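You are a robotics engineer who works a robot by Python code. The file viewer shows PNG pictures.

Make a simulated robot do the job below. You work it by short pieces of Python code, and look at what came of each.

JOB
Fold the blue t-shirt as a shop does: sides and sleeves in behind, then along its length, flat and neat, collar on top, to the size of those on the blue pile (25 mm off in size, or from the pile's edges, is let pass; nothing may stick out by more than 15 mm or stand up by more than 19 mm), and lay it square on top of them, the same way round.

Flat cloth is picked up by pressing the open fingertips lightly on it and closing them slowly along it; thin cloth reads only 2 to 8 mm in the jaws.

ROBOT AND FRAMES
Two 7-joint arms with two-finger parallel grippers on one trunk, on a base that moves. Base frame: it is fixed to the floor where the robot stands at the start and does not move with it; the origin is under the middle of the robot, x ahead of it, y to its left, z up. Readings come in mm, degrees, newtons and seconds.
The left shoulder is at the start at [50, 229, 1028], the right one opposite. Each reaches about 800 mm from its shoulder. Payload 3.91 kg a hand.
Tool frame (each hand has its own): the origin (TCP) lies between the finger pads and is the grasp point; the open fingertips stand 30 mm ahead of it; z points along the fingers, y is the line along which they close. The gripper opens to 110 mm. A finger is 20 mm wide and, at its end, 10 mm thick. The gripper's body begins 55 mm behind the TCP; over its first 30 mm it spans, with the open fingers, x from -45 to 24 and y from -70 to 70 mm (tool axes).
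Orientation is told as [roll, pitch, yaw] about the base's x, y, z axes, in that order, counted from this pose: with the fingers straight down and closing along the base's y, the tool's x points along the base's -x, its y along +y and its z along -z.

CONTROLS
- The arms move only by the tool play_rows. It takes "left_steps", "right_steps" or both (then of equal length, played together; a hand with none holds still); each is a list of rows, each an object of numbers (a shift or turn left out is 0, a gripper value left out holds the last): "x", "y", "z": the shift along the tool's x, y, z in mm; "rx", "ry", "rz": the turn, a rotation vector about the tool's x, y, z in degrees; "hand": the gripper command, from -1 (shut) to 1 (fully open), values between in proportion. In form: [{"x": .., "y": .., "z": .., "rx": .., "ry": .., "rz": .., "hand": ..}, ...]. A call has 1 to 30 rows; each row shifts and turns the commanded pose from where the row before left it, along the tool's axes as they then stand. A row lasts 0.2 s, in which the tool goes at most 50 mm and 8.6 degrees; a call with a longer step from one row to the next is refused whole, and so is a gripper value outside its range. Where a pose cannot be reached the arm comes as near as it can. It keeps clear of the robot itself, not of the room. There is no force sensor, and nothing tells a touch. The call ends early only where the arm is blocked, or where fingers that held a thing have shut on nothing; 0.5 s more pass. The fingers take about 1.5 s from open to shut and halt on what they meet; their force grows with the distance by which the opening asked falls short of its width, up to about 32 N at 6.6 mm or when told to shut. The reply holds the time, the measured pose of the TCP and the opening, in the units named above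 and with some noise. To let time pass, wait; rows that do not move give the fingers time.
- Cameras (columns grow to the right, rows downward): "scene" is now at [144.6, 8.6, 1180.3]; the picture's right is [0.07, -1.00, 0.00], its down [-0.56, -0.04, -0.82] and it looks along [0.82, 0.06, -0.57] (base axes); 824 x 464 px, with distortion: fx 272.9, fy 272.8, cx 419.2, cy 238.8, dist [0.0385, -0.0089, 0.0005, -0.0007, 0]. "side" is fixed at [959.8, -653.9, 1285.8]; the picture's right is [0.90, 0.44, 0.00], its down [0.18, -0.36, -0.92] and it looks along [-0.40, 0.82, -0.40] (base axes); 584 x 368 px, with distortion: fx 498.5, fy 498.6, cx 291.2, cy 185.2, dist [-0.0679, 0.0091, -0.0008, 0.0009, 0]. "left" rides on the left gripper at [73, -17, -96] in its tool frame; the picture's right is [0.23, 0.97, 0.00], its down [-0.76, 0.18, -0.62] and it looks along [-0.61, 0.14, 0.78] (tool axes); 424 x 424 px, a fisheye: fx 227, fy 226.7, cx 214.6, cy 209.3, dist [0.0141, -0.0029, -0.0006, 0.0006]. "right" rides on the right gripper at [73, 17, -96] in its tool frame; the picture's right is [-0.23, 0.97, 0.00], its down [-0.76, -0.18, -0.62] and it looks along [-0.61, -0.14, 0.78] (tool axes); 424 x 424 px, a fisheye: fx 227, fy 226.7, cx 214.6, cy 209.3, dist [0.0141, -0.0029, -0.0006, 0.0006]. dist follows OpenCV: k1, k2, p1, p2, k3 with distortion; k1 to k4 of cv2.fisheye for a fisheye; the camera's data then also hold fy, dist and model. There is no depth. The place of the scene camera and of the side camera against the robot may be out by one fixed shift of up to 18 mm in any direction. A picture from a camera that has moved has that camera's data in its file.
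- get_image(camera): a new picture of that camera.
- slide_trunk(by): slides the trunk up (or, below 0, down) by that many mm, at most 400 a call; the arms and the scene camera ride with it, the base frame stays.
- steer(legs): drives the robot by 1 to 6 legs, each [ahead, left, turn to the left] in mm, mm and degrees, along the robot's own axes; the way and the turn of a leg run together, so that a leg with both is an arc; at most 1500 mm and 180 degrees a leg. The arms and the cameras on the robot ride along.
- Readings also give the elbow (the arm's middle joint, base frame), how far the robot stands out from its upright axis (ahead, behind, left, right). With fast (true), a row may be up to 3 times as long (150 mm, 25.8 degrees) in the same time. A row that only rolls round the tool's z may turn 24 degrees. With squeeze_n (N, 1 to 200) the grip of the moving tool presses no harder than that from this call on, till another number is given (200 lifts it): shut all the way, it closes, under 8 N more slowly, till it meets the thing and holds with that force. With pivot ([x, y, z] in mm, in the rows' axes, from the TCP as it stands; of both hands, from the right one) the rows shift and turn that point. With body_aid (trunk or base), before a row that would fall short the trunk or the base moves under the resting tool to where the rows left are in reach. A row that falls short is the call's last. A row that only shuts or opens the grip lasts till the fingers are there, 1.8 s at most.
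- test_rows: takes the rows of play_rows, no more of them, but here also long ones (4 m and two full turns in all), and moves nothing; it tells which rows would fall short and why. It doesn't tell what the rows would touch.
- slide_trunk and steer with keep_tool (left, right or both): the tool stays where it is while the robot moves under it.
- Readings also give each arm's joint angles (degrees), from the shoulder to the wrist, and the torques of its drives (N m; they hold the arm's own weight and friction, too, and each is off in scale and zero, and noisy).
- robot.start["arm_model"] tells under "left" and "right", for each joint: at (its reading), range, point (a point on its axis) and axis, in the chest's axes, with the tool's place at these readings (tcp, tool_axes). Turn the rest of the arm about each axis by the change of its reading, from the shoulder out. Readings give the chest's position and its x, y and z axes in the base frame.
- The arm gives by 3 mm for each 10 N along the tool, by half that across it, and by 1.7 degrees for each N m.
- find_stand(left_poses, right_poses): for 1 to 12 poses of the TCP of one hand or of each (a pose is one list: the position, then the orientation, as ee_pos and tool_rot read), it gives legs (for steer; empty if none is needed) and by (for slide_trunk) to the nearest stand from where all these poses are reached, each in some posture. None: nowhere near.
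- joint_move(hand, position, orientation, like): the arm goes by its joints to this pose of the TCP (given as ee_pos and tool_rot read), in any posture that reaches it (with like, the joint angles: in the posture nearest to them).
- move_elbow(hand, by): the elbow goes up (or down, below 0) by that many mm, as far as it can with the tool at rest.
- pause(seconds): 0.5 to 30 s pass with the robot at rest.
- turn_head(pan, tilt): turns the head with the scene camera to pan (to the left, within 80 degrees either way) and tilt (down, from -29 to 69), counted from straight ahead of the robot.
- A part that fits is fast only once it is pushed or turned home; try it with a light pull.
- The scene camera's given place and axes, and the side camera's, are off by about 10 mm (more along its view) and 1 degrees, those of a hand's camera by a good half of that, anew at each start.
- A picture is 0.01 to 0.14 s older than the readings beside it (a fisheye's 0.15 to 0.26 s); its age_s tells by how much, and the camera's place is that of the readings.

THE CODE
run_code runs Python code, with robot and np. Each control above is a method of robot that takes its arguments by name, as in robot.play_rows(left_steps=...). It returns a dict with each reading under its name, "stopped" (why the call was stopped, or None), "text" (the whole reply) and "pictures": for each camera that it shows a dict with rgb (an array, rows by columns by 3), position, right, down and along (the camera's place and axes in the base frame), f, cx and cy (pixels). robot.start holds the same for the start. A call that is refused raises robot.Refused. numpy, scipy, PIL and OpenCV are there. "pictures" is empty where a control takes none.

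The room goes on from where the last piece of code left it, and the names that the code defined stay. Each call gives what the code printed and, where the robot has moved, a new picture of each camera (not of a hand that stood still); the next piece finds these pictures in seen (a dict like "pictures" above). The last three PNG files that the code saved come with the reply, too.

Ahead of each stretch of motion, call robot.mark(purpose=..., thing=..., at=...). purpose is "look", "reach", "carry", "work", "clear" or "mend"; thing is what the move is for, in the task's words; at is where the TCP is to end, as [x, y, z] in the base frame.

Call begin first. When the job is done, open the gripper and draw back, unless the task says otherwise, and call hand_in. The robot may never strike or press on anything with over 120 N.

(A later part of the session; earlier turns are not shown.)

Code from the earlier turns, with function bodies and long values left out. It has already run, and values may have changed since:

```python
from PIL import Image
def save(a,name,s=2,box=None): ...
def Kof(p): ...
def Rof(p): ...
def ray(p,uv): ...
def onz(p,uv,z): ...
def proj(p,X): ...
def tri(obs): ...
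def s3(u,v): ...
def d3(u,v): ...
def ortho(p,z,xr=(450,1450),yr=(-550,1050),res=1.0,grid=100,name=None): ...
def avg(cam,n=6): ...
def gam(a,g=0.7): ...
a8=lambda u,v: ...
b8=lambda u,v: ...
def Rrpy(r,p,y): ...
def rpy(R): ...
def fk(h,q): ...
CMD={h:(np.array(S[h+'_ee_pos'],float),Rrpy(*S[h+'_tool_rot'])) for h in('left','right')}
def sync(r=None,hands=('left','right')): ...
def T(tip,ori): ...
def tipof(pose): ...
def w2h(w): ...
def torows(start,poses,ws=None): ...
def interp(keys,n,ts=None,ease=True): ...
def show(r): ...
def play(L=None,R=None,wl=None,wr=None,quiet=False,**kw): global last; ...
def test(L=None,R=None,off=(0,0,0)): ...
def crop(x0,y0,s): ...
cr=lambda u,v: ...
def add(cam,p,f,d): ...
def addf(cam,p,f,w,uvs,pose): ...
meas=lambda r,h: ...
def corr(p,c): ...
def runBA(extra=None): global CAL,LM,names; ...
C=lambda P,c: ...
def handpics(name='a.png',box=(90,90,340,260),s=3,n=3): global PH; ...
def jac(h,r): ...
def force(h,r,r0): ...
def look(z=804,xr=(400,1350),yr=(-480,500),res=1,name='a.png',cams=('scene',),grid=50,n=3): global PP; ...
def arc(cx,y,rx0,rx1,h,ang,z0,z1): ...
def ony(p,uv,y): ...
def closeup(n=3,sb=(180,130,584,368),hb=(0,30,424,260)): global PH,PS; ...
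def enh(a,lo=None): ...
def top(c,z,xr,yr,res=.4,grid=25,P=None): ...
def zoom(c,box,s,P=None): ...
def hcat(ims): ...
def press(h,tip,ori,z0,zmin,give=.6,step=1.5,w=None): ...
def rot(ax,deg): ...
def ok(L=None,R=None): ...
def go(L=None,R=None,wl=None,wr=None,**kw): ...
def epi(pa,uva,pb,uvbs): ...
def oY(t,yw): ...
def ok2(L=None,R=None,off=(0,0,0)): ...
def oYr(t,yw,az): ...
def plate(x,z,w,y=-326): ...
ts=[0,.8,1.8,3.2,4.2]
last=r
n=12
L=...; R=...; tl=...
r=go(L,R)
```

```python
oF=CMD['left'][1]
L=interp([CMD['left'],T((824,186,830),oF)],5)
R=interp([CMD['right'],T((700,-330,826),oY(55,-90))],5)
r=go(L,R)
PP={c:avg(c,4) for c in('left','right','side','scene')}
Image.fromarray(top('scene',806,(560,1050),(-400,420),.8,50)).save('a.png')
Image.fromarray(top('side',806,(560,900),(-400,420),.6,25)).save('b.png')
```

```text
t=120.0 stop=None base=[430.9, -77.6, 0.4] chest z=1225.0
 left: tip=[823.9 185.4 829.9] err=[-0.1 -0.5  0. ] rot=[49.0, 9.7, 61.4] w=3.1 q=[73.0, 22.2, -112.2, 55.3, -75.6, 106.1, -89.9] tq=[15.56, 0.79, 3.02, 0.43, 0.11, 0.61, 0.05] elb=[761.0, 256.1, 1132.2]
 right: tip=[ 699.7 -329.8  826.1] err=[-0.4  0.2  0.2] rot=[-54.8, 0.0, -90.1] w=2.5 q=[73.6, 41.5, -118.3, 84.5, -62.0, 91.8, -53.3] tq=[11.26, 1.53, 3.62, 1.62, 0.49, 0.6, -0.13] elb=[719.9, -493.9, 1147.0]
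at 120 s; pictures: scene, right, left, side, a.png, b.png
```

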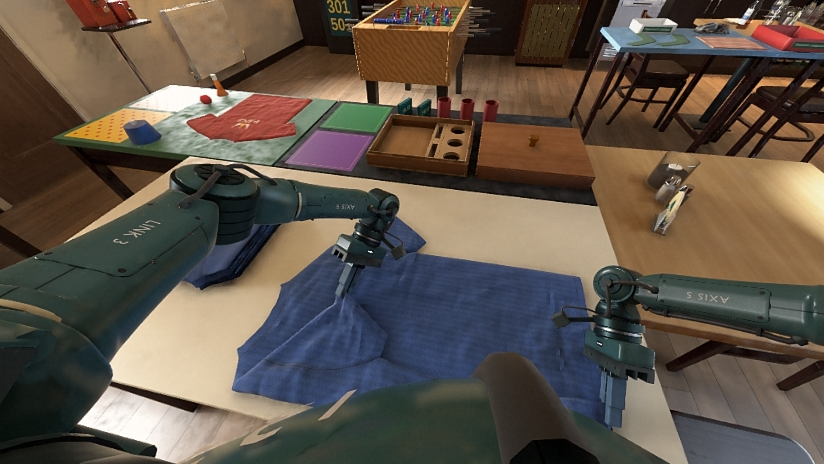

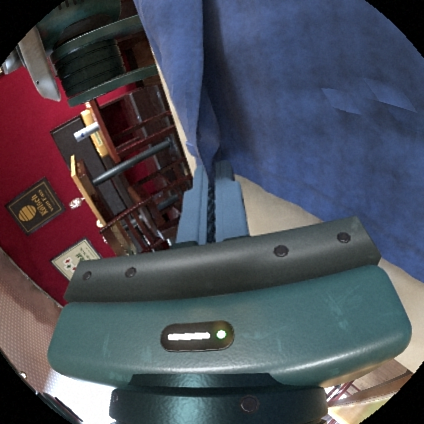

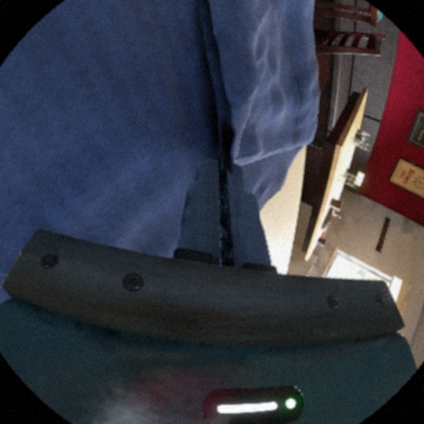

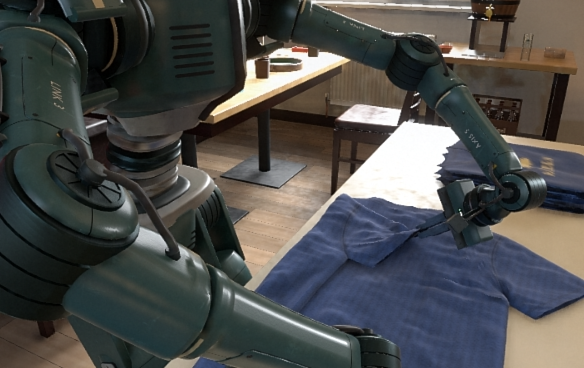

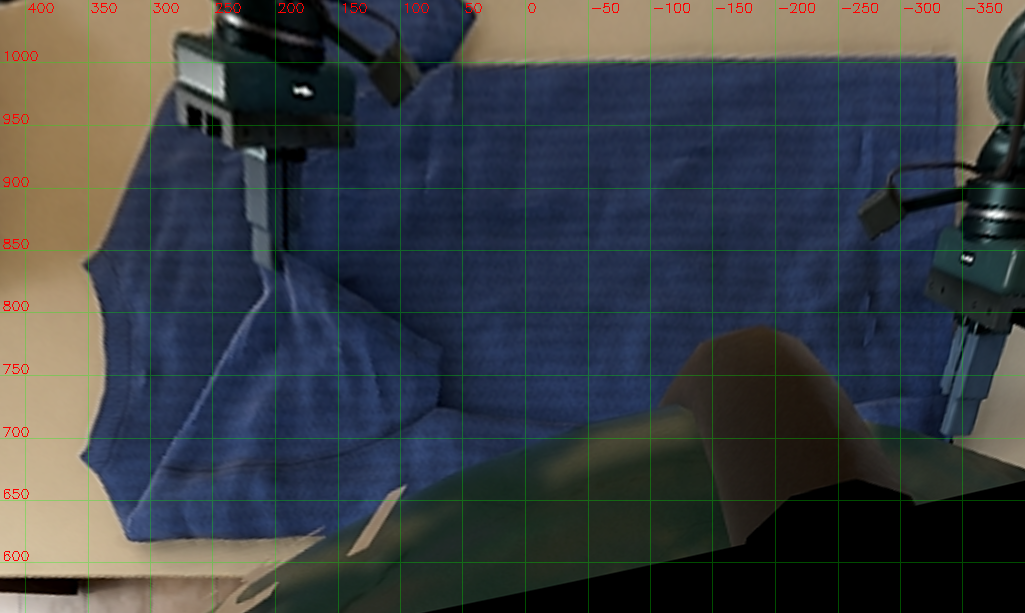

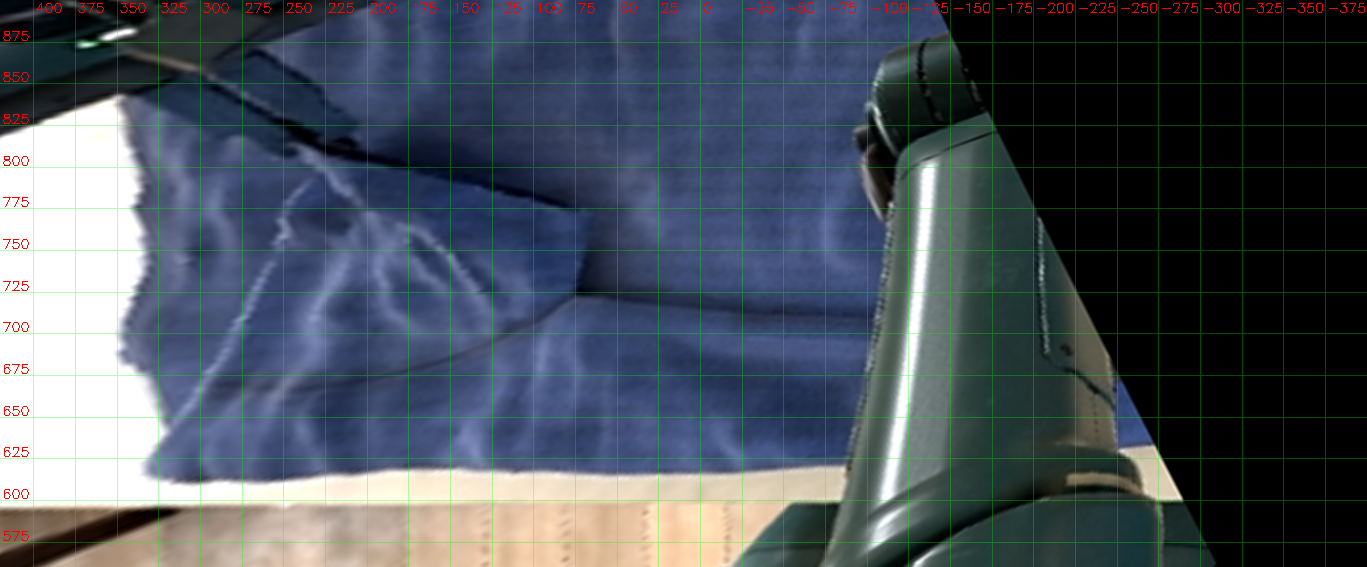

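```python
robot.mark(purpose='clear',thing='blue t-shirt, near side',at=[900,170,910])
L=[T((828,186,828),oF),T((831,186,827),oF),T((831,186,827),oF),T((832,186,827),oF)]
R=[T((700,-330,826),oY(55,-90))]*4
L+=interp([L[-1],T((868,176,838),rot([.35,.94,0],44)@Rrpy(0,0,57)),T((905,175,880),rot([.35,.94,0],22)@Rrpy(0,0,57))],8,ease=False)
R+=interp([R[-1],T((742,-330,834),oY(50,-90)),T((800,-325,885),oY(25,-90))],8,ease=False)
ws=[0,0,18,18]+[20]*4+[28,36,40,40]
r=go(L,R,ws,ws)
PP={c:avg(c,4) for c in('left','right','side','scene')}
Image.fromarray(top('scene',806,(560,1200),(-400,420),.8,50)).save('a.png')
Image.fromarray(hcat([top('left',808,(560,950),(50,400),.6,25),top('right',808,(560,950),(-380,-50),.6,25)])).save('c.png')
```

```text
t=123.4 stop=None base=[430.8, -77.5, 0.4] chest z=1225.8
 left: tip=[905.  174.1 880.5] err=[-0.  -0.9  0.5] rot=[21.5, 4.7, 57.7] w=40.3 q=[84.5, 32.4, -108.1, 71.5, -80.9, 89.5, -85.5] tq=[15.39, 0.08, 4.09, -0.1, 0.25, 0.32, 0.01] elb=[752.0, 306.1, 1192.8]
 right: tip=[ 800.2 -325.   885.4] err=[0.2 0.  0.4] rot=[-25.1, -0.1, -90.0] w=40.0 q=[89.6, 48.3, -115.6, 97.9, -74.6, 81.4, -44.9] tq=[12.45, 0.02, 4.77, 1.13, 0.39, 0.19, -0.07] elb=[708.1, -521.9, 1215.9]
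at 123 s; pictures: scene, right, left, side, a.png, c.png
```

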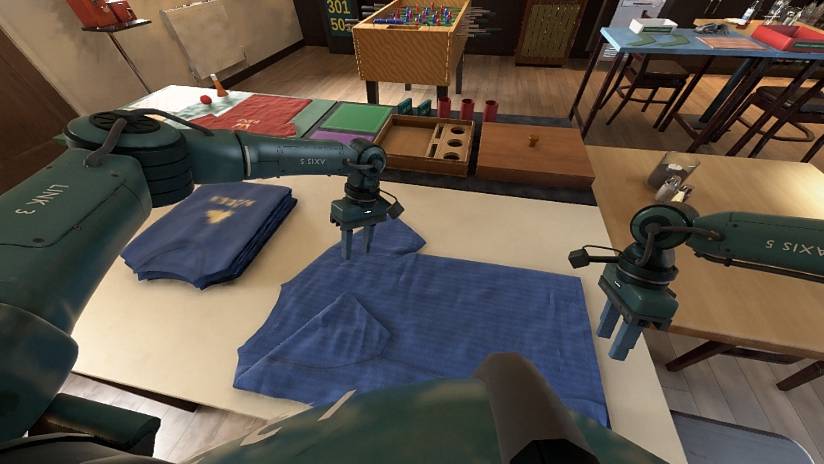

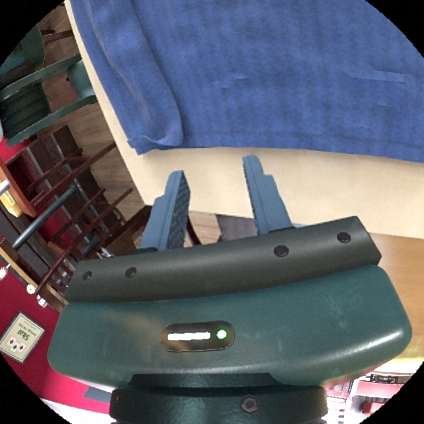

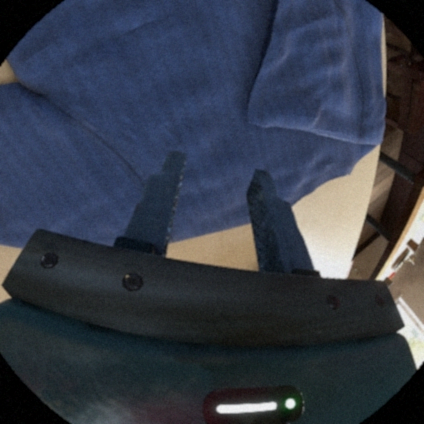

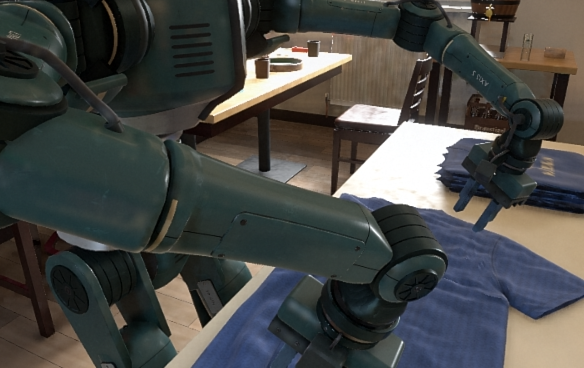

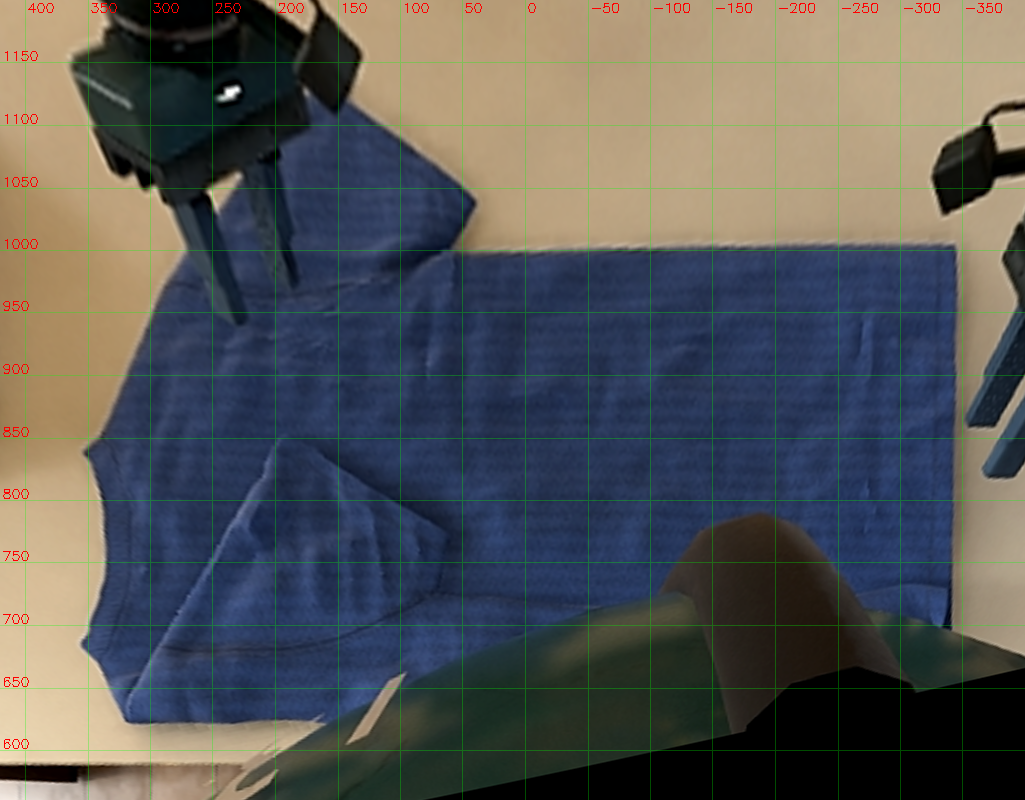

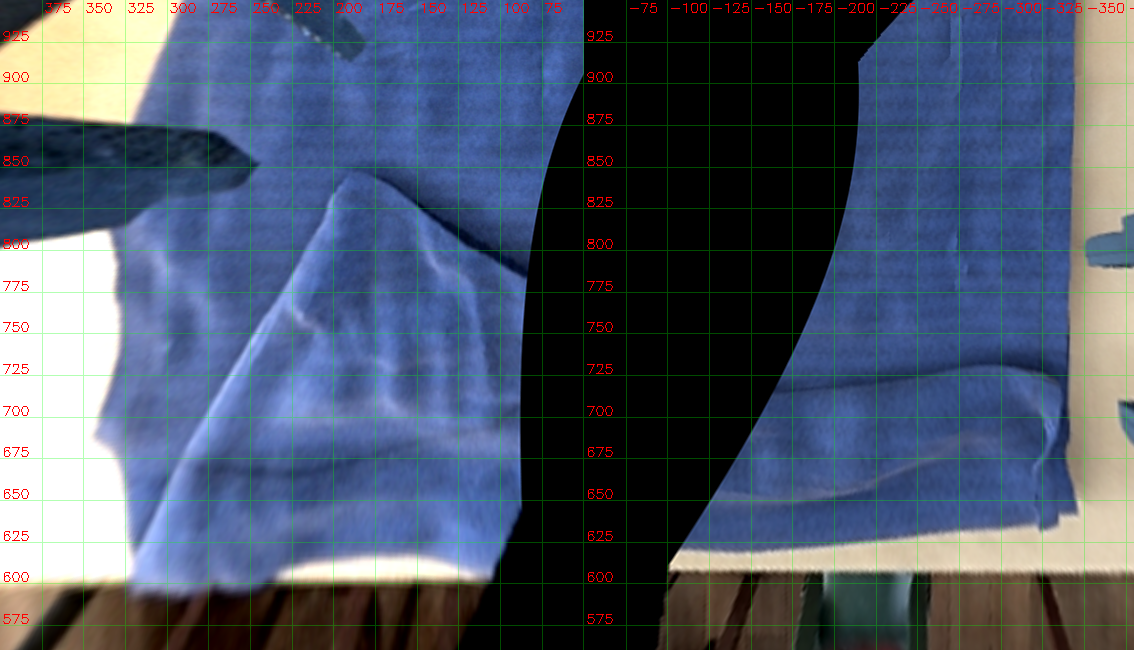

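```python
print(last['t'],tipof(CMD['left']).round(),tipof(CMD['right']).round())
def hull(h):
    s=-1 if h=='left' else 1
    P=[(x,y,z) for x in(-48,24) for y in(-70,70) for z in(-55,-110)]
    P+=[(73+a,17*s+b,-96+c) for a in(-22,24) for b in(-25,25) for c in(-24,22)]
    P+=[(x,y,-190) for x,y in((55,0),(-55,0),(0,55),(0,-55),(40,40),(-40,40),(40,-40),(-40,-40))]
    return np.array(P,float)
def lowz(h,pose): return (pose[0]+hull(h)@pose[1].T)[:,2].min()
dE=np.array([-.8,.6,0]); nE=np.array([.6,.8,0])
def GL(phi,beta,lean=30):
    G0=rot(np.cross([0,0,1],dE),lean)@Rrpy(0,0,143)
    return rot([0,1,0],-phi)@rot(np.cross([0,0,1],nE),beta)@G0
for ph,be in((0,0),(45,55),(90,100),(135,125),(180,130),(180,125)):
    G=GL(ph,be); print(ph,be,'wrist dir',(-G[:,2]).round(2),'y',G[:,1].round(2),'x',G[:,0].round(2),'low',lowz('left',T((0,0,0),G)).round())
def ori(wd,yd):
    z=-np.array(wd,float); z/=np.linalg.norm(z); y=np.array(yd,float); y=y-z*(y@z); y/=np.linalg.norm(y); return np.c_[np.cross(y,z),y,z]
Gm=ori((-.15,.62,.77),(-1,-.05,0)); Ge=GL(180,130)
for off in((0,0,0),(20,0,0),(0,0,-60),(20,0,-60)):
  L=[T((1090,172,850),GL(0,0)),T((1108,165,808),GL(0,0)),T((1050,165,900),GL(20,30)),T((900,168,940),Gm),T((800,168,905),GL(160,125)),T((700,168,830),Ge)]
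  R=[T((985,-325,850),oY(0,-90)),T((985,-325,803),oY(0,-90)),T((960,-325,845),oY(0,-90)),T((900,-325,865),oY(-10,-90)),T((850,-325,855),oY(-35,-90)),T((822,-325,828),oY(-55,-90))]
  print(off,ok2(L,R,off)[1][:500])
```

```text
123.4 [905. 175. 880.] [ 800. -325.  885.]
0 0 wrist dir [-0.4   0.3   0.87] y [-0.6 -0.8 -0. ] x [ 0.69 -0.52  0.5 ] low 50.0
45 55 wrist dir [-0.33  0.87  0.37] y [-0.82 -0.46  0.33] x [ 0.46 -0.19  0.87] low -34.0
90 100 wrist dir [0.15 0.98 0.11] y [-0.99  0.14  0.1 ] x [ 0.08 -0.13  0.99] low -45.0
135 125 wrist dir [0.33 0.87 0.37] y [-0.82  0.46 -0.34] x [-0.46 -0.19  0.87] low -34.0
180 130 wrist dir [0.   0.83 0.56] y [-0.38  0.51 -0.77] x [-0.92 -0.21  0.32] low -22.0
180 125 wrist dir [-0.03  0.87  0.5 ] y [-0.34  0.46 -0.82] x [-0.94 -0.19  0.28] low -29.0
(0, 0, 0) right hand would fall short: row 6 (row 6: joint 5 at its end (1 is at the shoulder); short by 47.0 mm and 19.0 degrees; another posture of the arm reaches the last pose; with body_aid the robot looks for a place from which the rows are in reach)
(20, 0, 0) right hand would fall short: row 6 (row 6: joint 5 at its end (1 is at the shoulder); short by 51.0 mm and 20.0 degrees; another posture of the arm reaches the last pose; with body_aid the robot looks for a place from which the rows are in reach)
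(0, 0, -60) right hand would fall short: row 6 (row 6: joint 5 at its end (1 is at the shoulder); short by 37.0 mm and 15.0 degrees; another posture of the arm reaches the last pose; with body_aid the robot looks for a place from which the rows are in reach)
(20, 0, -60) right hand would fall short: row 6 (row 6: joint 5 at its end (1 is at the shoulder); short by 40.0 mm and 16.0 degrees; another posture of the arm reaches the last pose; with body_aid the robot looks for a place from which the rows are in reach)
at 123 s; pictures: scene, side
```

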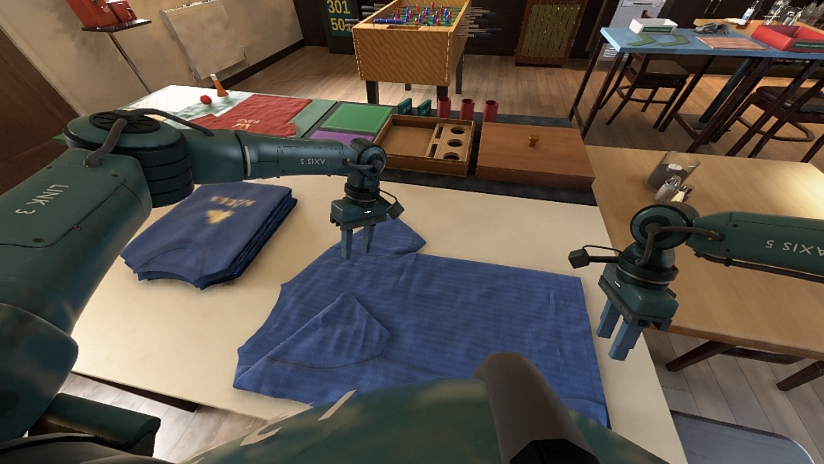

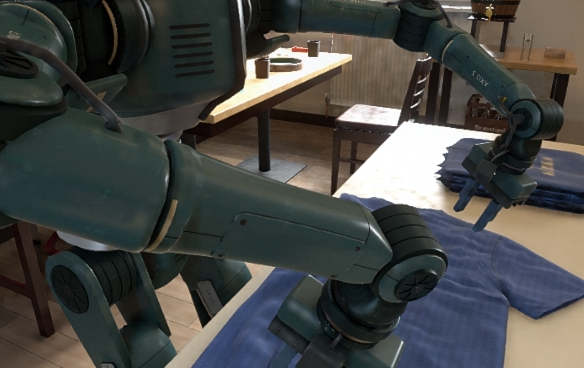

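```python
robot.mark(purpose='reach',thing='blue t-shirt, far sleeve tip and hem corner',at=[1090,168,835])
n=13
L=interp([CMD['left'],T((1095,168,845),GL(0,0))],n,ease=False)
R=interp([CMD['right'],T((984,-326,840),oY(0,-90))],n)
r=go(L,R,[40]*n,[40]*n)
PP={c:avg(c,4) for c in('left','right','scene')}
Image.fromarray(hcat([top('left',805,(1000,1200),(60,280),.3,20),top('right',805,(900,1100),(-400,-200),.3,20)])).save('a.png')
Image.fromarray(top('scene',805,(560,1200),(-400,420),.8,50)).save('c.png')
```

```text
t=126.5 stop=None base=[430.9, -77.5, 0.4] chest z=1224.3
 left: tip=[1095.2  167.4  845.9] err=[ 0.1 -0.5  0.8] rot=[0.0, 30.3, 143.2] w=40.3 q=[74.2, 34.1, -99.0, 54.0, -77.6, 39.4, -24.0] tq=[17.25, 1.74, 3.87, 0.69, 0.07, -0.38, 0.09] elb=[739.0, 312.8, 1149.1]
 right: tip=[ 983.9 -325.8  840.4] err=[-0.1  0.1  0.4] rot=[0.0, 0.1, -90.0] w=40.0 q=[84.2, 35.0, -112.6, 69.5, -85.1, 64.0, -55.2] tq=[14.71, 0.61, 4.45, 0.16, -0.03, -0.1, -0.05] elb=[750.1, -464.9, 1190.1]
at 126 s; pictures: scene, right, left, side, a.png, c.png
```

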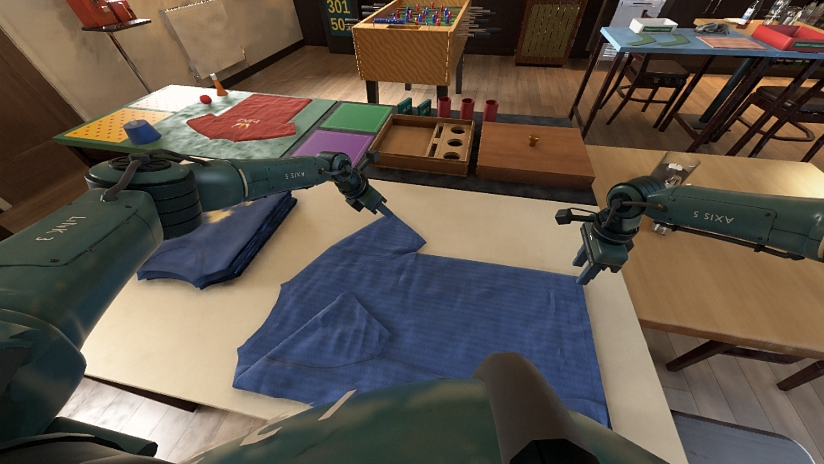

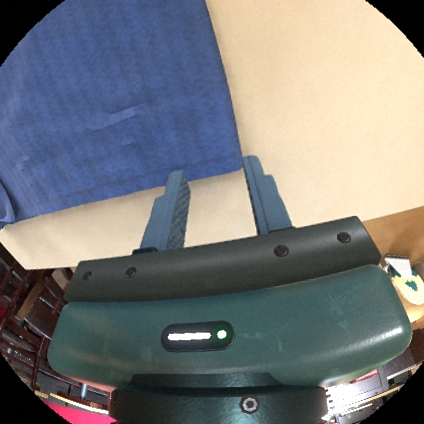

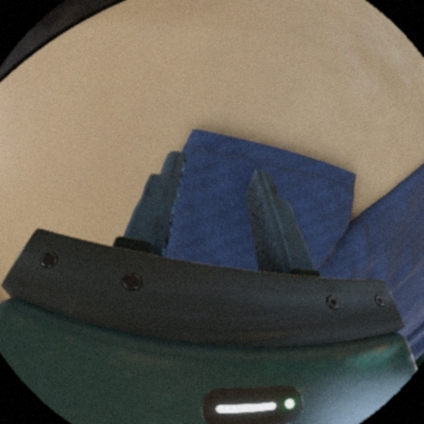

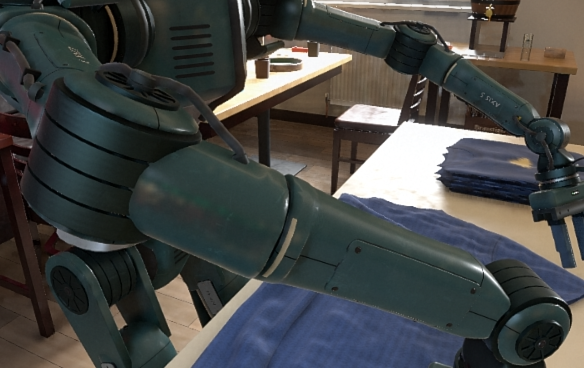

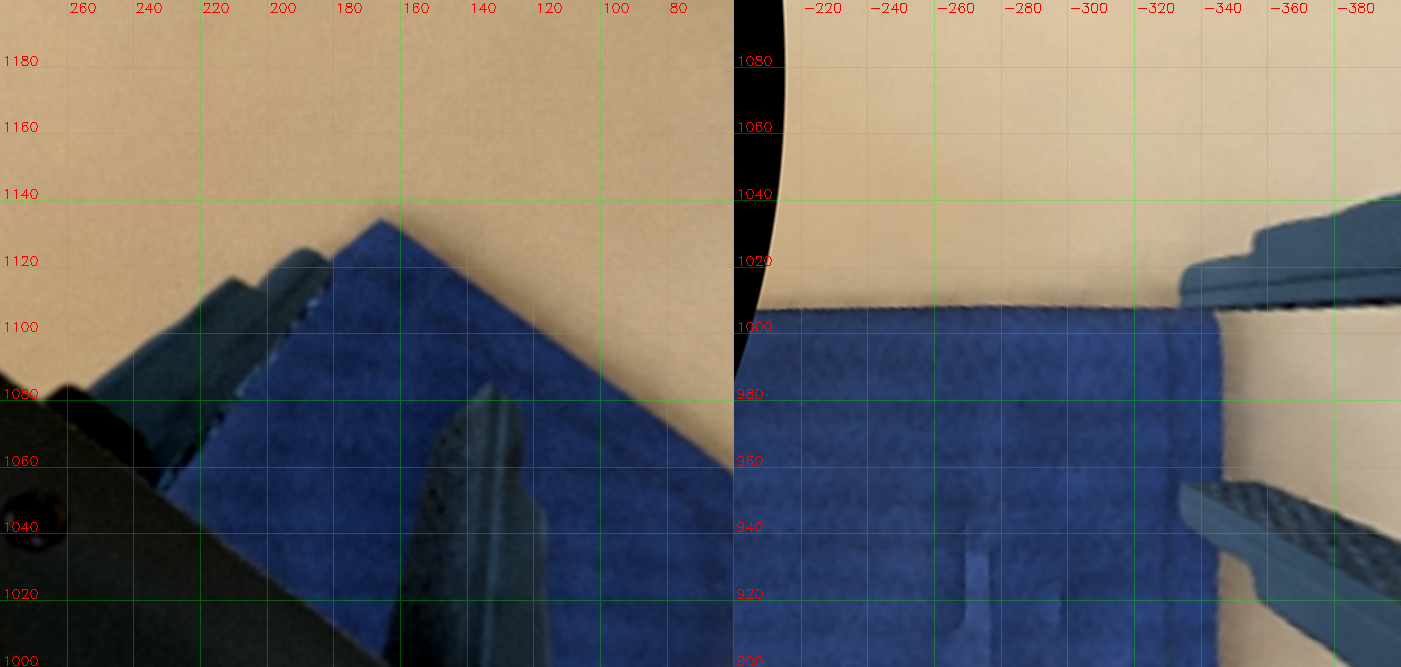

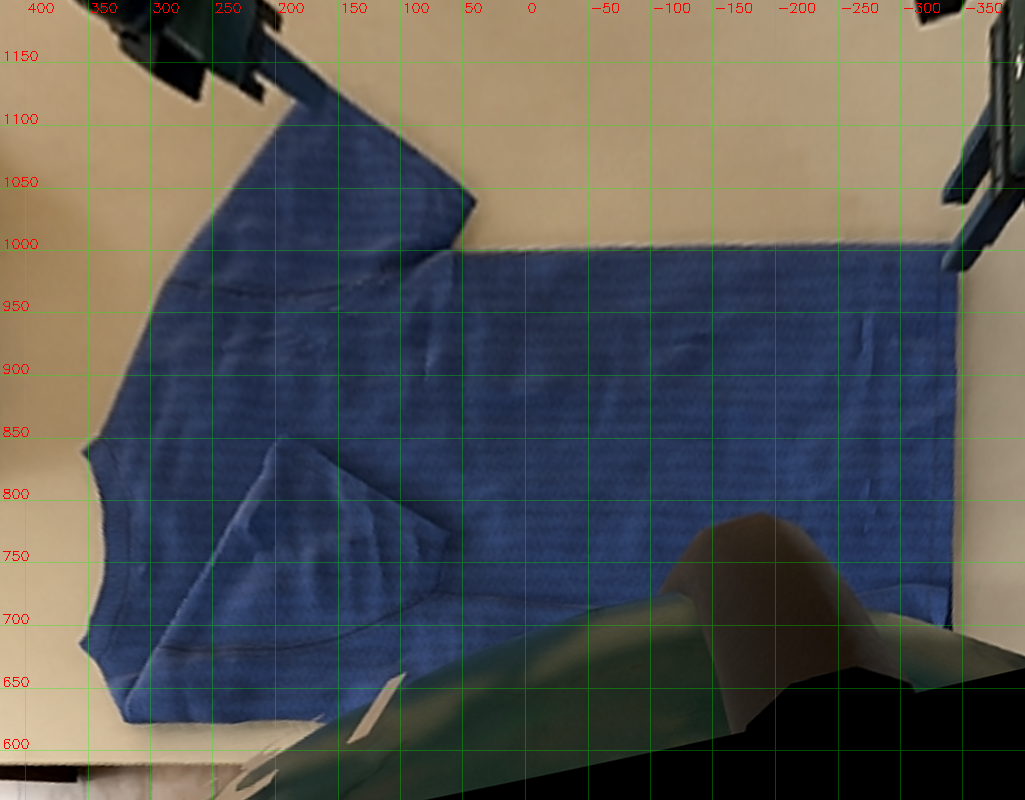

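```python
gL=GL(0,0); gR=oY(0,-90)
pl=np.array([1109.4,158.2,813.]); pr=np.array([986,-329,808.])
r=go(interp([CMD['left'],T(pl,gL)],4),interp([CMD['right'],T(pr,gR)],4),quiet=True)
ez=lambda r,h:meas(r,h)[0][2]-CMD[h][0][2]
e0={h:ez(r,h) for h in('left','right')}; print(e0); done={'left':False,'right':False}
for k in range(4):
    st=3 if k==0 else 1.8
    if not done['left']: pl[2]-=st
    if not done['right']: pr[2]-=st
    r=play([T(pl,gL)],[T(pr,gR)],quiet=True)
    print(pl[2],round(ez(r,'left')-e0['left'],2),pr[2],round(ez(r,'right')-e0['right'],2))
    for h in done: done[h]=done[h] or ez(r,h)-e0[h]>.75
    if all(done.values()): break
handpics()
```

```text
{'left': np.float64(0.3192378864667944), 'right': np.float64(0.0)}
810.0 0.5 805.0 0.1
808.2 0.9 803.2 1.3
at 129 s; pictures: scene, right, left, side, a.png
```

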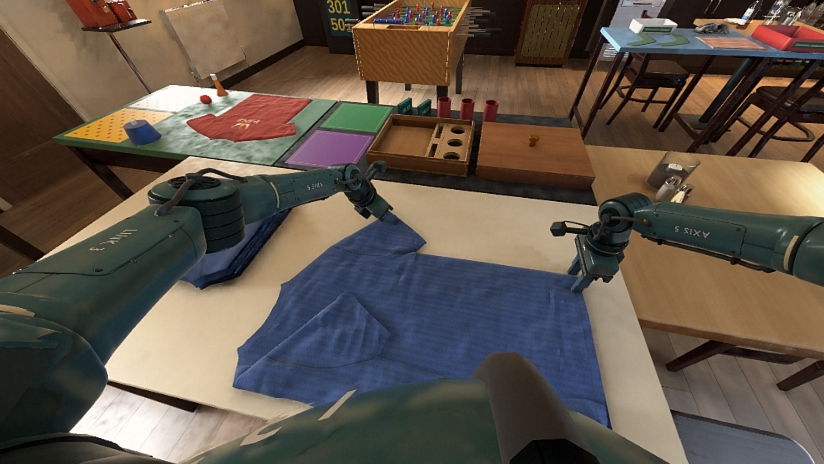

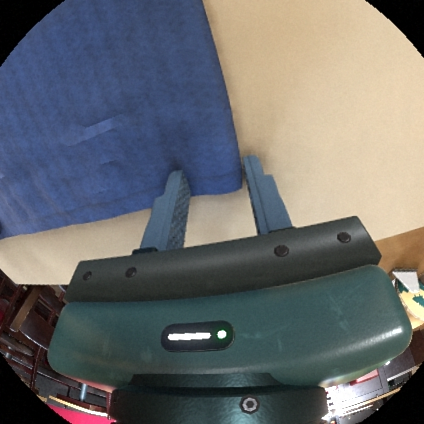

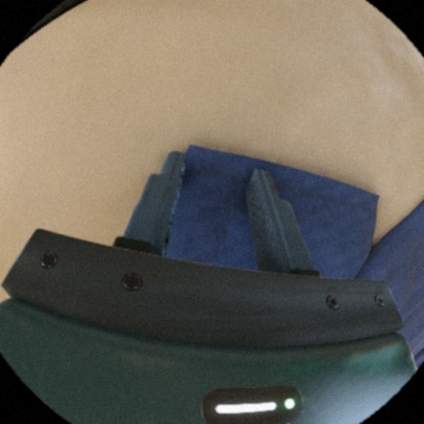

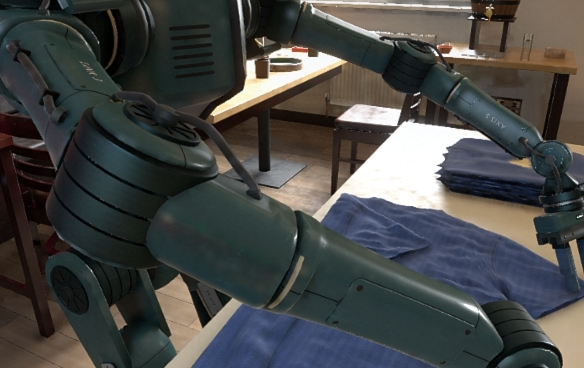

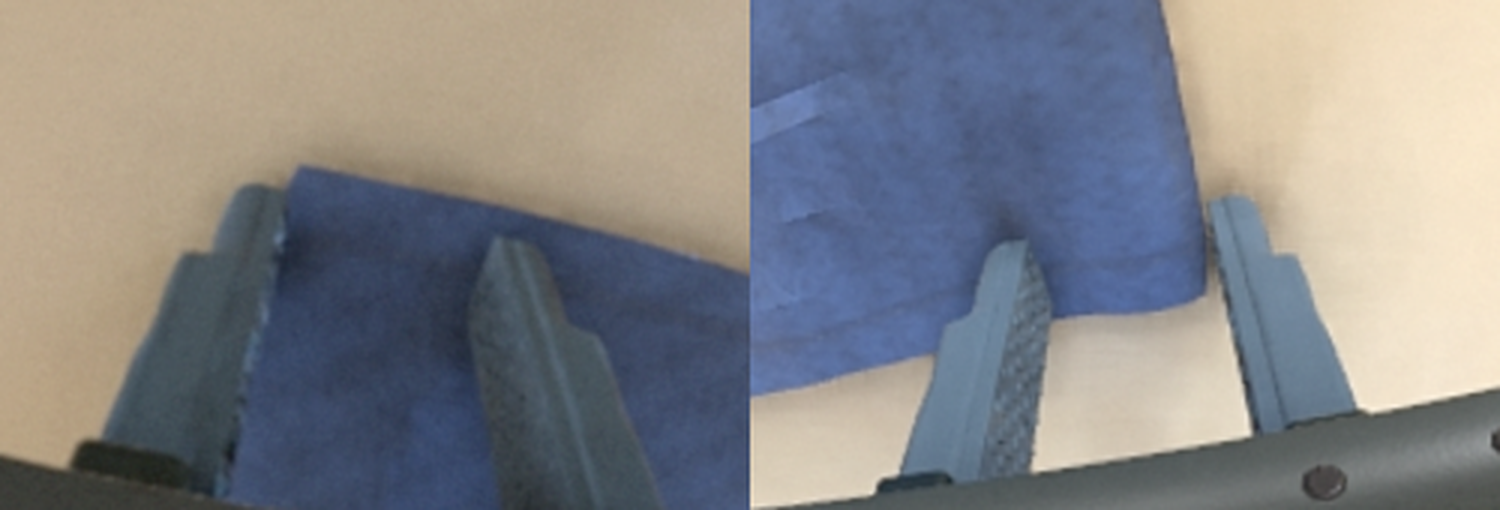

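```python
robot.mark(purpose='work',thing='blue t-shirt, pinch far sleeve tip and hem corner',at=[1087,153,834])
ws=[35,30,25,20,15,0,0,0]
L=[T(pl-nE*(40-max(w,5))/2,gL) for w in ws]; R=[T(pr-np.array([1,0,0])*(40-max(w,5))/2,gR) for w in ws]
for i in(6,7): L[i]=T(tipof(L[i])+[0,0,.3*(i-5)],gL); R[i]=T(tipof(R[i])+[0,0,.3*(i-5)],gR)
r=go(L,R,ws,ws)
handpics(s=4,box=(120,100,320,250))
```

```text
t=130.6 stop=None base=[430.9, -77.5, 0.4] chest z=1224.3
 left: tip=[1098.6  144.2  809.6] err=[-0.4  0.   0.7] rot=[-0.2, 30.2, 143.0] w=4.7 q=[70.2, 28.1, -98.4, 47.0, -77.3, 36.9, -25.9] tq=[16.48, 0.99, 3.2, 0.64, 0.06, -0.28, 0.1] elb=[747.9, 284.0, 1126.0]
 right: tip=[ 968.2 -329.1  804.5] err=[-0.3 -0.1  0.7] rot=[0.0, 0.0, -90.0] w=4.3 q=[80.5, 35.4, -113.5, 70.2, -87.6, 60.1, -53.8] tq=[13.46, 0.94, 3.64, 0.51, 0.07, 0.05, -0.06] elb=[746.0, -466.9, 1173.0]
at 131 s; pictures: scene, right, left, side, a.png
```

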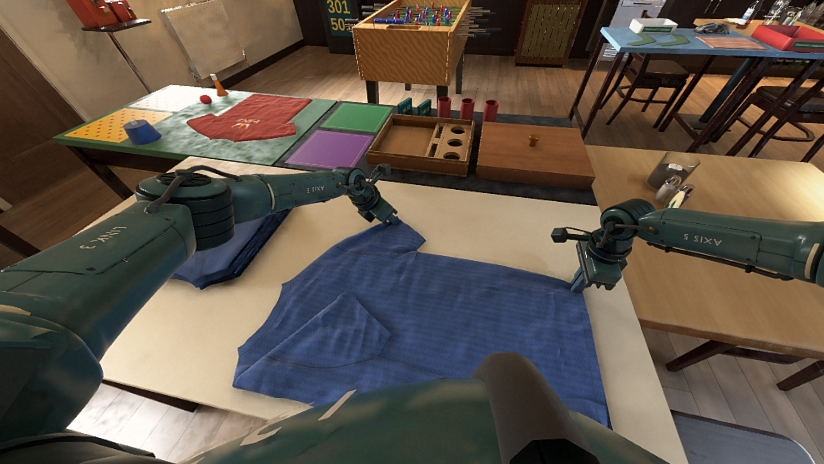

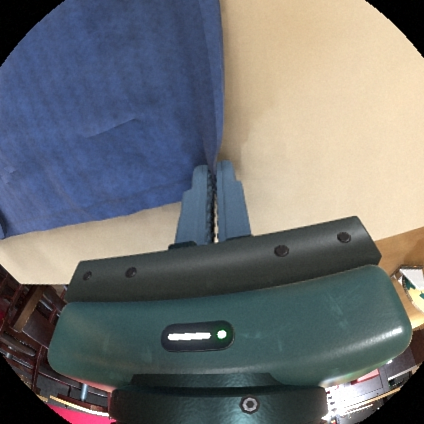

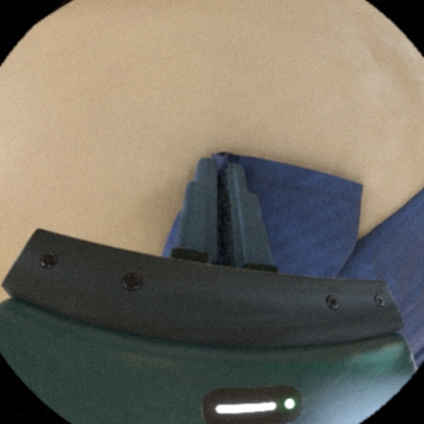

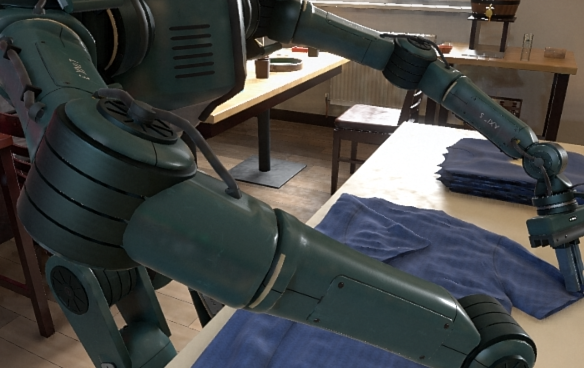

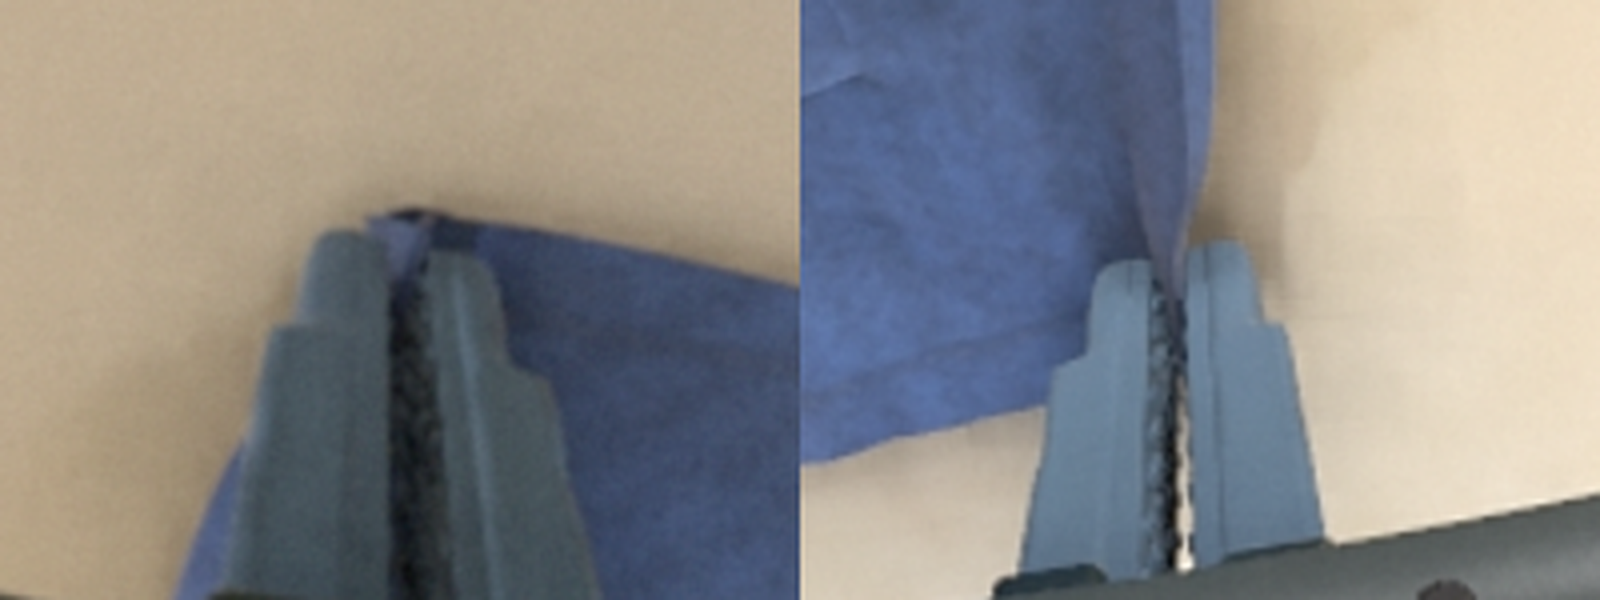

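```python
robot.mark(purpose='work',thing='blue t-shirt, fold far side and sleeve in',at=[712,175,850])
n=24; ts=[0,1,2,3,4]
Gm=ori((-.15,.62,.77),(-1,-.05,0)); G3=ori((.03,.70,.71),(-.85,.38,-.36)); Ge=GL(180,140)
G1=ori((-.36,.42,.83),(-.72,-.68,0.03)); G2=ori((-.27,.54,.80),(-.9,-.42,0))
L=interp([CMD['left'],T((1062,146,880),G1),T((985,148,930),G2),T((897,150,943),Gm),T((815,151,918),G3)],n,ts=ts)
R=interp([CMD['right'],T((956,-329,826),oY(3,-90)),T((931,-330,839),oY(2,-90)),T((903,-330,843),oY(-8,-90)),T((879,-331,840),oY(-24,-90))],n,ts=ts)
r=go(L,R)
PP={c:avg(c,4) for c in('left','right','side','scene')}
Image.fromarray(top('scene',806,(560,1100),(-400,420),.8,50)).save('a.png')
```

```text
t=135.9 stop=None base=[430.9, -77.5, 0.4] chest z=1224.5
 left: tip=[815.1 150.4 917.6] err=[-0.  -0.6 -0.4] rot=[-26.2, 37.5, 48.8] w=4.3 q=[63.1, 73.6, -86.5, 106.0, -56.6, 54.3, -111.2] tq=[9.05, 3.56, 4.53, 1.78, 0.71, -0.09, 0.09] elb=[577.1, 446.0, 1177.1]
 right: tip=[ 879.3 -331.4  840.4] err=[ 0.3 -0.5  0.4] rot=[24.0, 0.1, -89.8] w=4.3 q=[83.5, 58.4, -119.8, 116.5, -138.3, 53.1, -10.0] tq=[9.51, 0.62, 4.72, 2.12, -0.38, -0.17, -0.05] elb=[663.9, -558.0, 1195.0]
at 137 s; pictures: scene, right, left, side, a.png
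```

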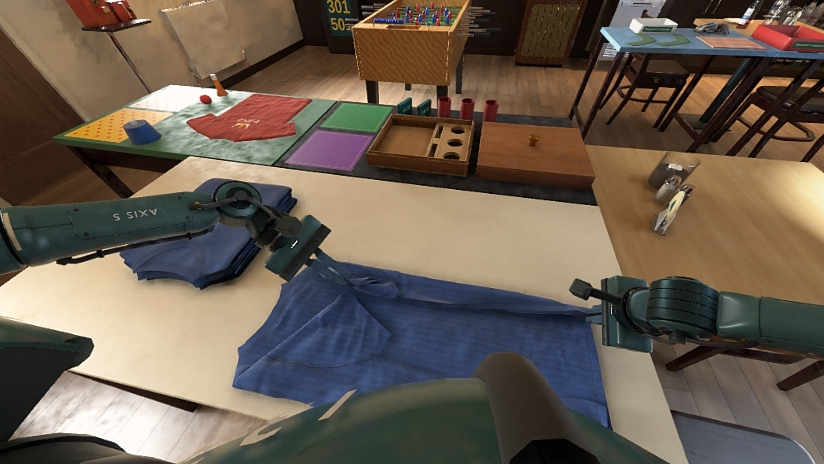

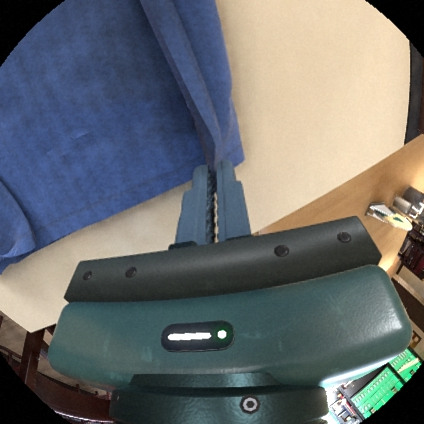

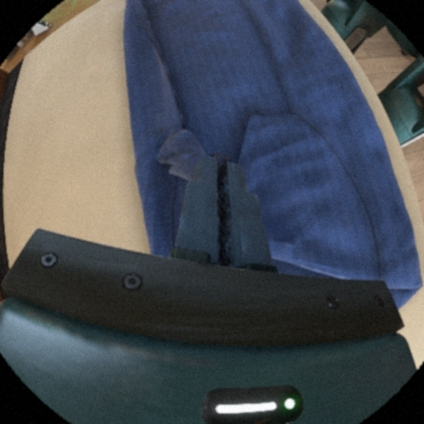

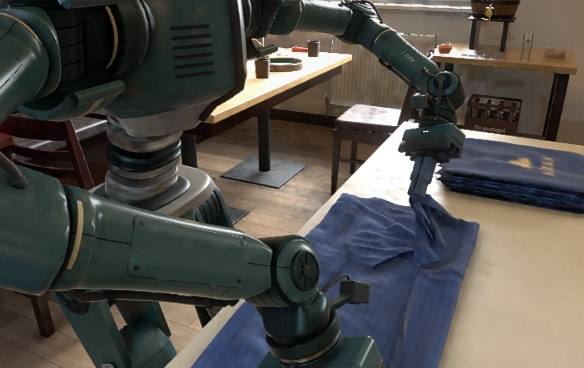

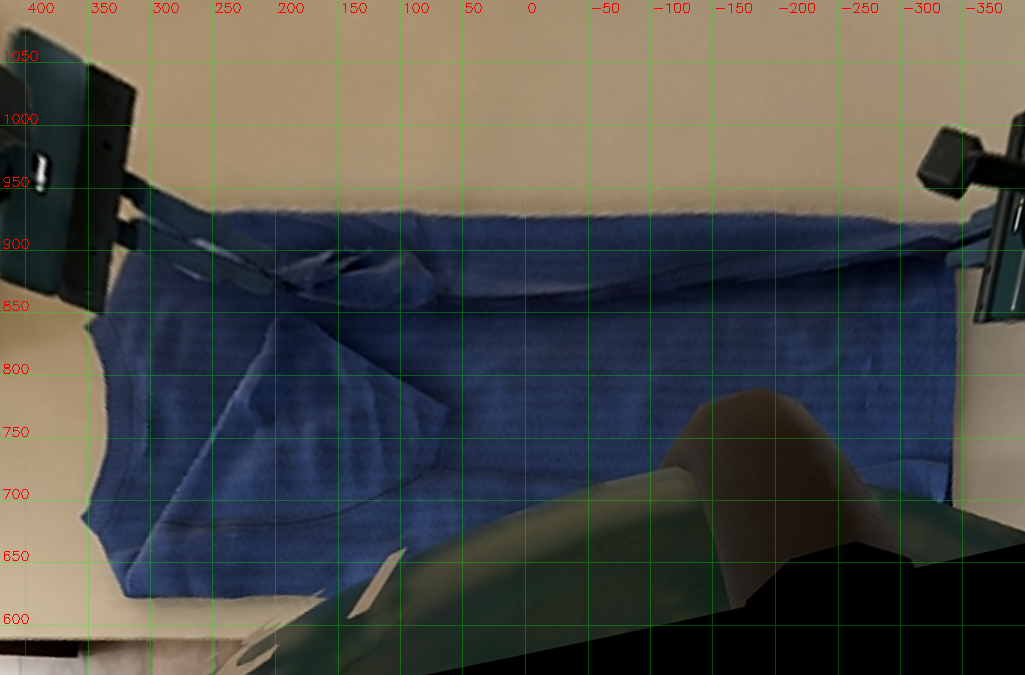

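```python
print(last['t'],tipof(CMD['left']).round(),tipof(CMD['right']).round())
r=robot.steer(legs=[[-170,0,0]],keep_tool='both'); last=r; show(r); print(r['text'][-40:]); sync()
n=12
L=interp([CMD['left'],T((760,152,882),ori((.05,.74,.67),(-.65,.48,-.58))),T((722,152,848),Ge)],n)
for tl,az in((-55,0),(-55,12),(-50,12),(-45,0),(-40,0)):
    R=interp([CMD['right'],T((863,-331,836),oYr((tl-24)/2,-90,az/2)),T((852,-331,830),oYr(tl,-90,az))],n)
    g,t=ok2(L,R); print(tl,az,g,t[:200])
    if g: break
print(lowz('left',L[-1]),lowz('right',R[-1]))
```

```text
135.9 [815. 151. 918.] [ 879. -331.  840.]
t=140.9 stop=None base=[269.6, -76.4, 0.8] chest z=1226.0
 left: tip=[816.7 153.1 918. ] err=[ 1.5  2.1 -0.1] rot=[-26.3, 37.7, 49.1] w=4.3 q=[70.1, 44.3, -83.4, 58.7, -51.9, 72.1, -121.3] tq=[15.73, 2.07, 4.33, 1.31, 0.81, 0.0, 0.08] elb=[535.2, 357.9, 1148.1]
 right: tip=[ 883.8 -327.8  840. ] err=[ 4.8  3.2 -0. ] rot=[24.0, -0.2, -89.6] w=4.3 q=[83.7, 37.4, -115.7, 75.1, -109.1, 43.2, -37.8] tq=[15.12, -0.06, 4.78, 0.23, -0.28, -0.21, -0.05] elb=[578.0, -476.1, 1189.1]
0001, 1.0]]
head pan, tilt: [12.0, 47.9]
-55 0 False right hand would fall short: row 9, 10 (row 9: joint 5 at its end (1 is at the shoulder); short by 4.0 mm and 3.0 degrees; another posture of the arm reaches the last pose; with body_aid the robot loo
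-55 12 True every row is in reach
841.0193284671177 821.4133539896094
at 141 s; pictures: scene, right, side
```

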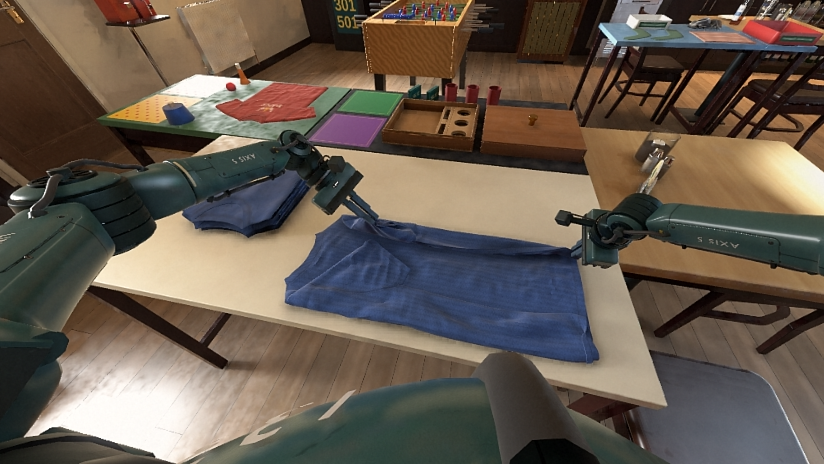

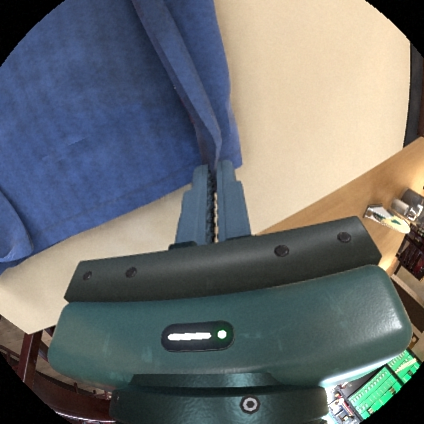

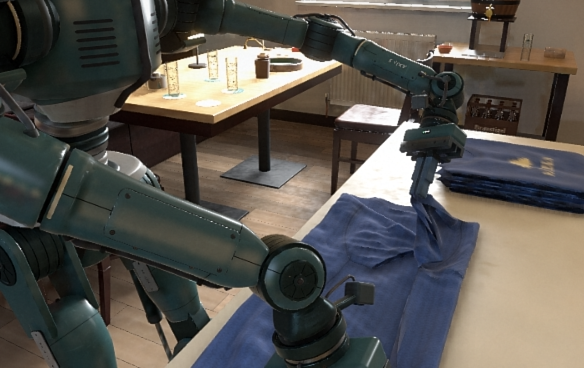

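```python
r=go(L,R)
def survey(z=808,xr=(560,1000),yr=(-400,420),cams=('scene','side'),res=.65,grid=25,n=4):
    global PP
    PP={c:avg(c,n) for c in cams}
    for c,nm in zip(cams,('a.png','b.png','c.png')): Image.fromarray(top(c,z,xr,yr,res,grid)).save(nm)
survey()
```

```text
t=144.4 stop=None base=[269.5, -76.4, 0.8] chest z=1225.4
 left: tip=[722.5 151.8 848. ] err=[ 0.5 -0.3 -0. ] rot=[-44.0, 22.5, 16.4] w=4.3 q=[54.3, 54.5, -78.7, 75.1, -52.3, 63.8, -157.0] tq=[11.63, 3.82, 4.45, 1.95, 0.9, 0.09, 0.06] elb=[472.9, 396.0, 1114.0]
 right: tip=[ 851.8 -331.6  829.9] err=[-0.3 -0.6 -0.2] rot=[55.2, 0.0, -78.1] w=4.0 q=[18.2, 42.9, -38.5, 92.9, -164.0, 32.5, -54.2] tq=[9.3, 4.67, 4.62, 4.55, -0.31, -0.73, -0.07] elb=[412.9, -505.9, 1006.9]
at 145 s; pictures: scene, right, left, side, a.png, b.png
```

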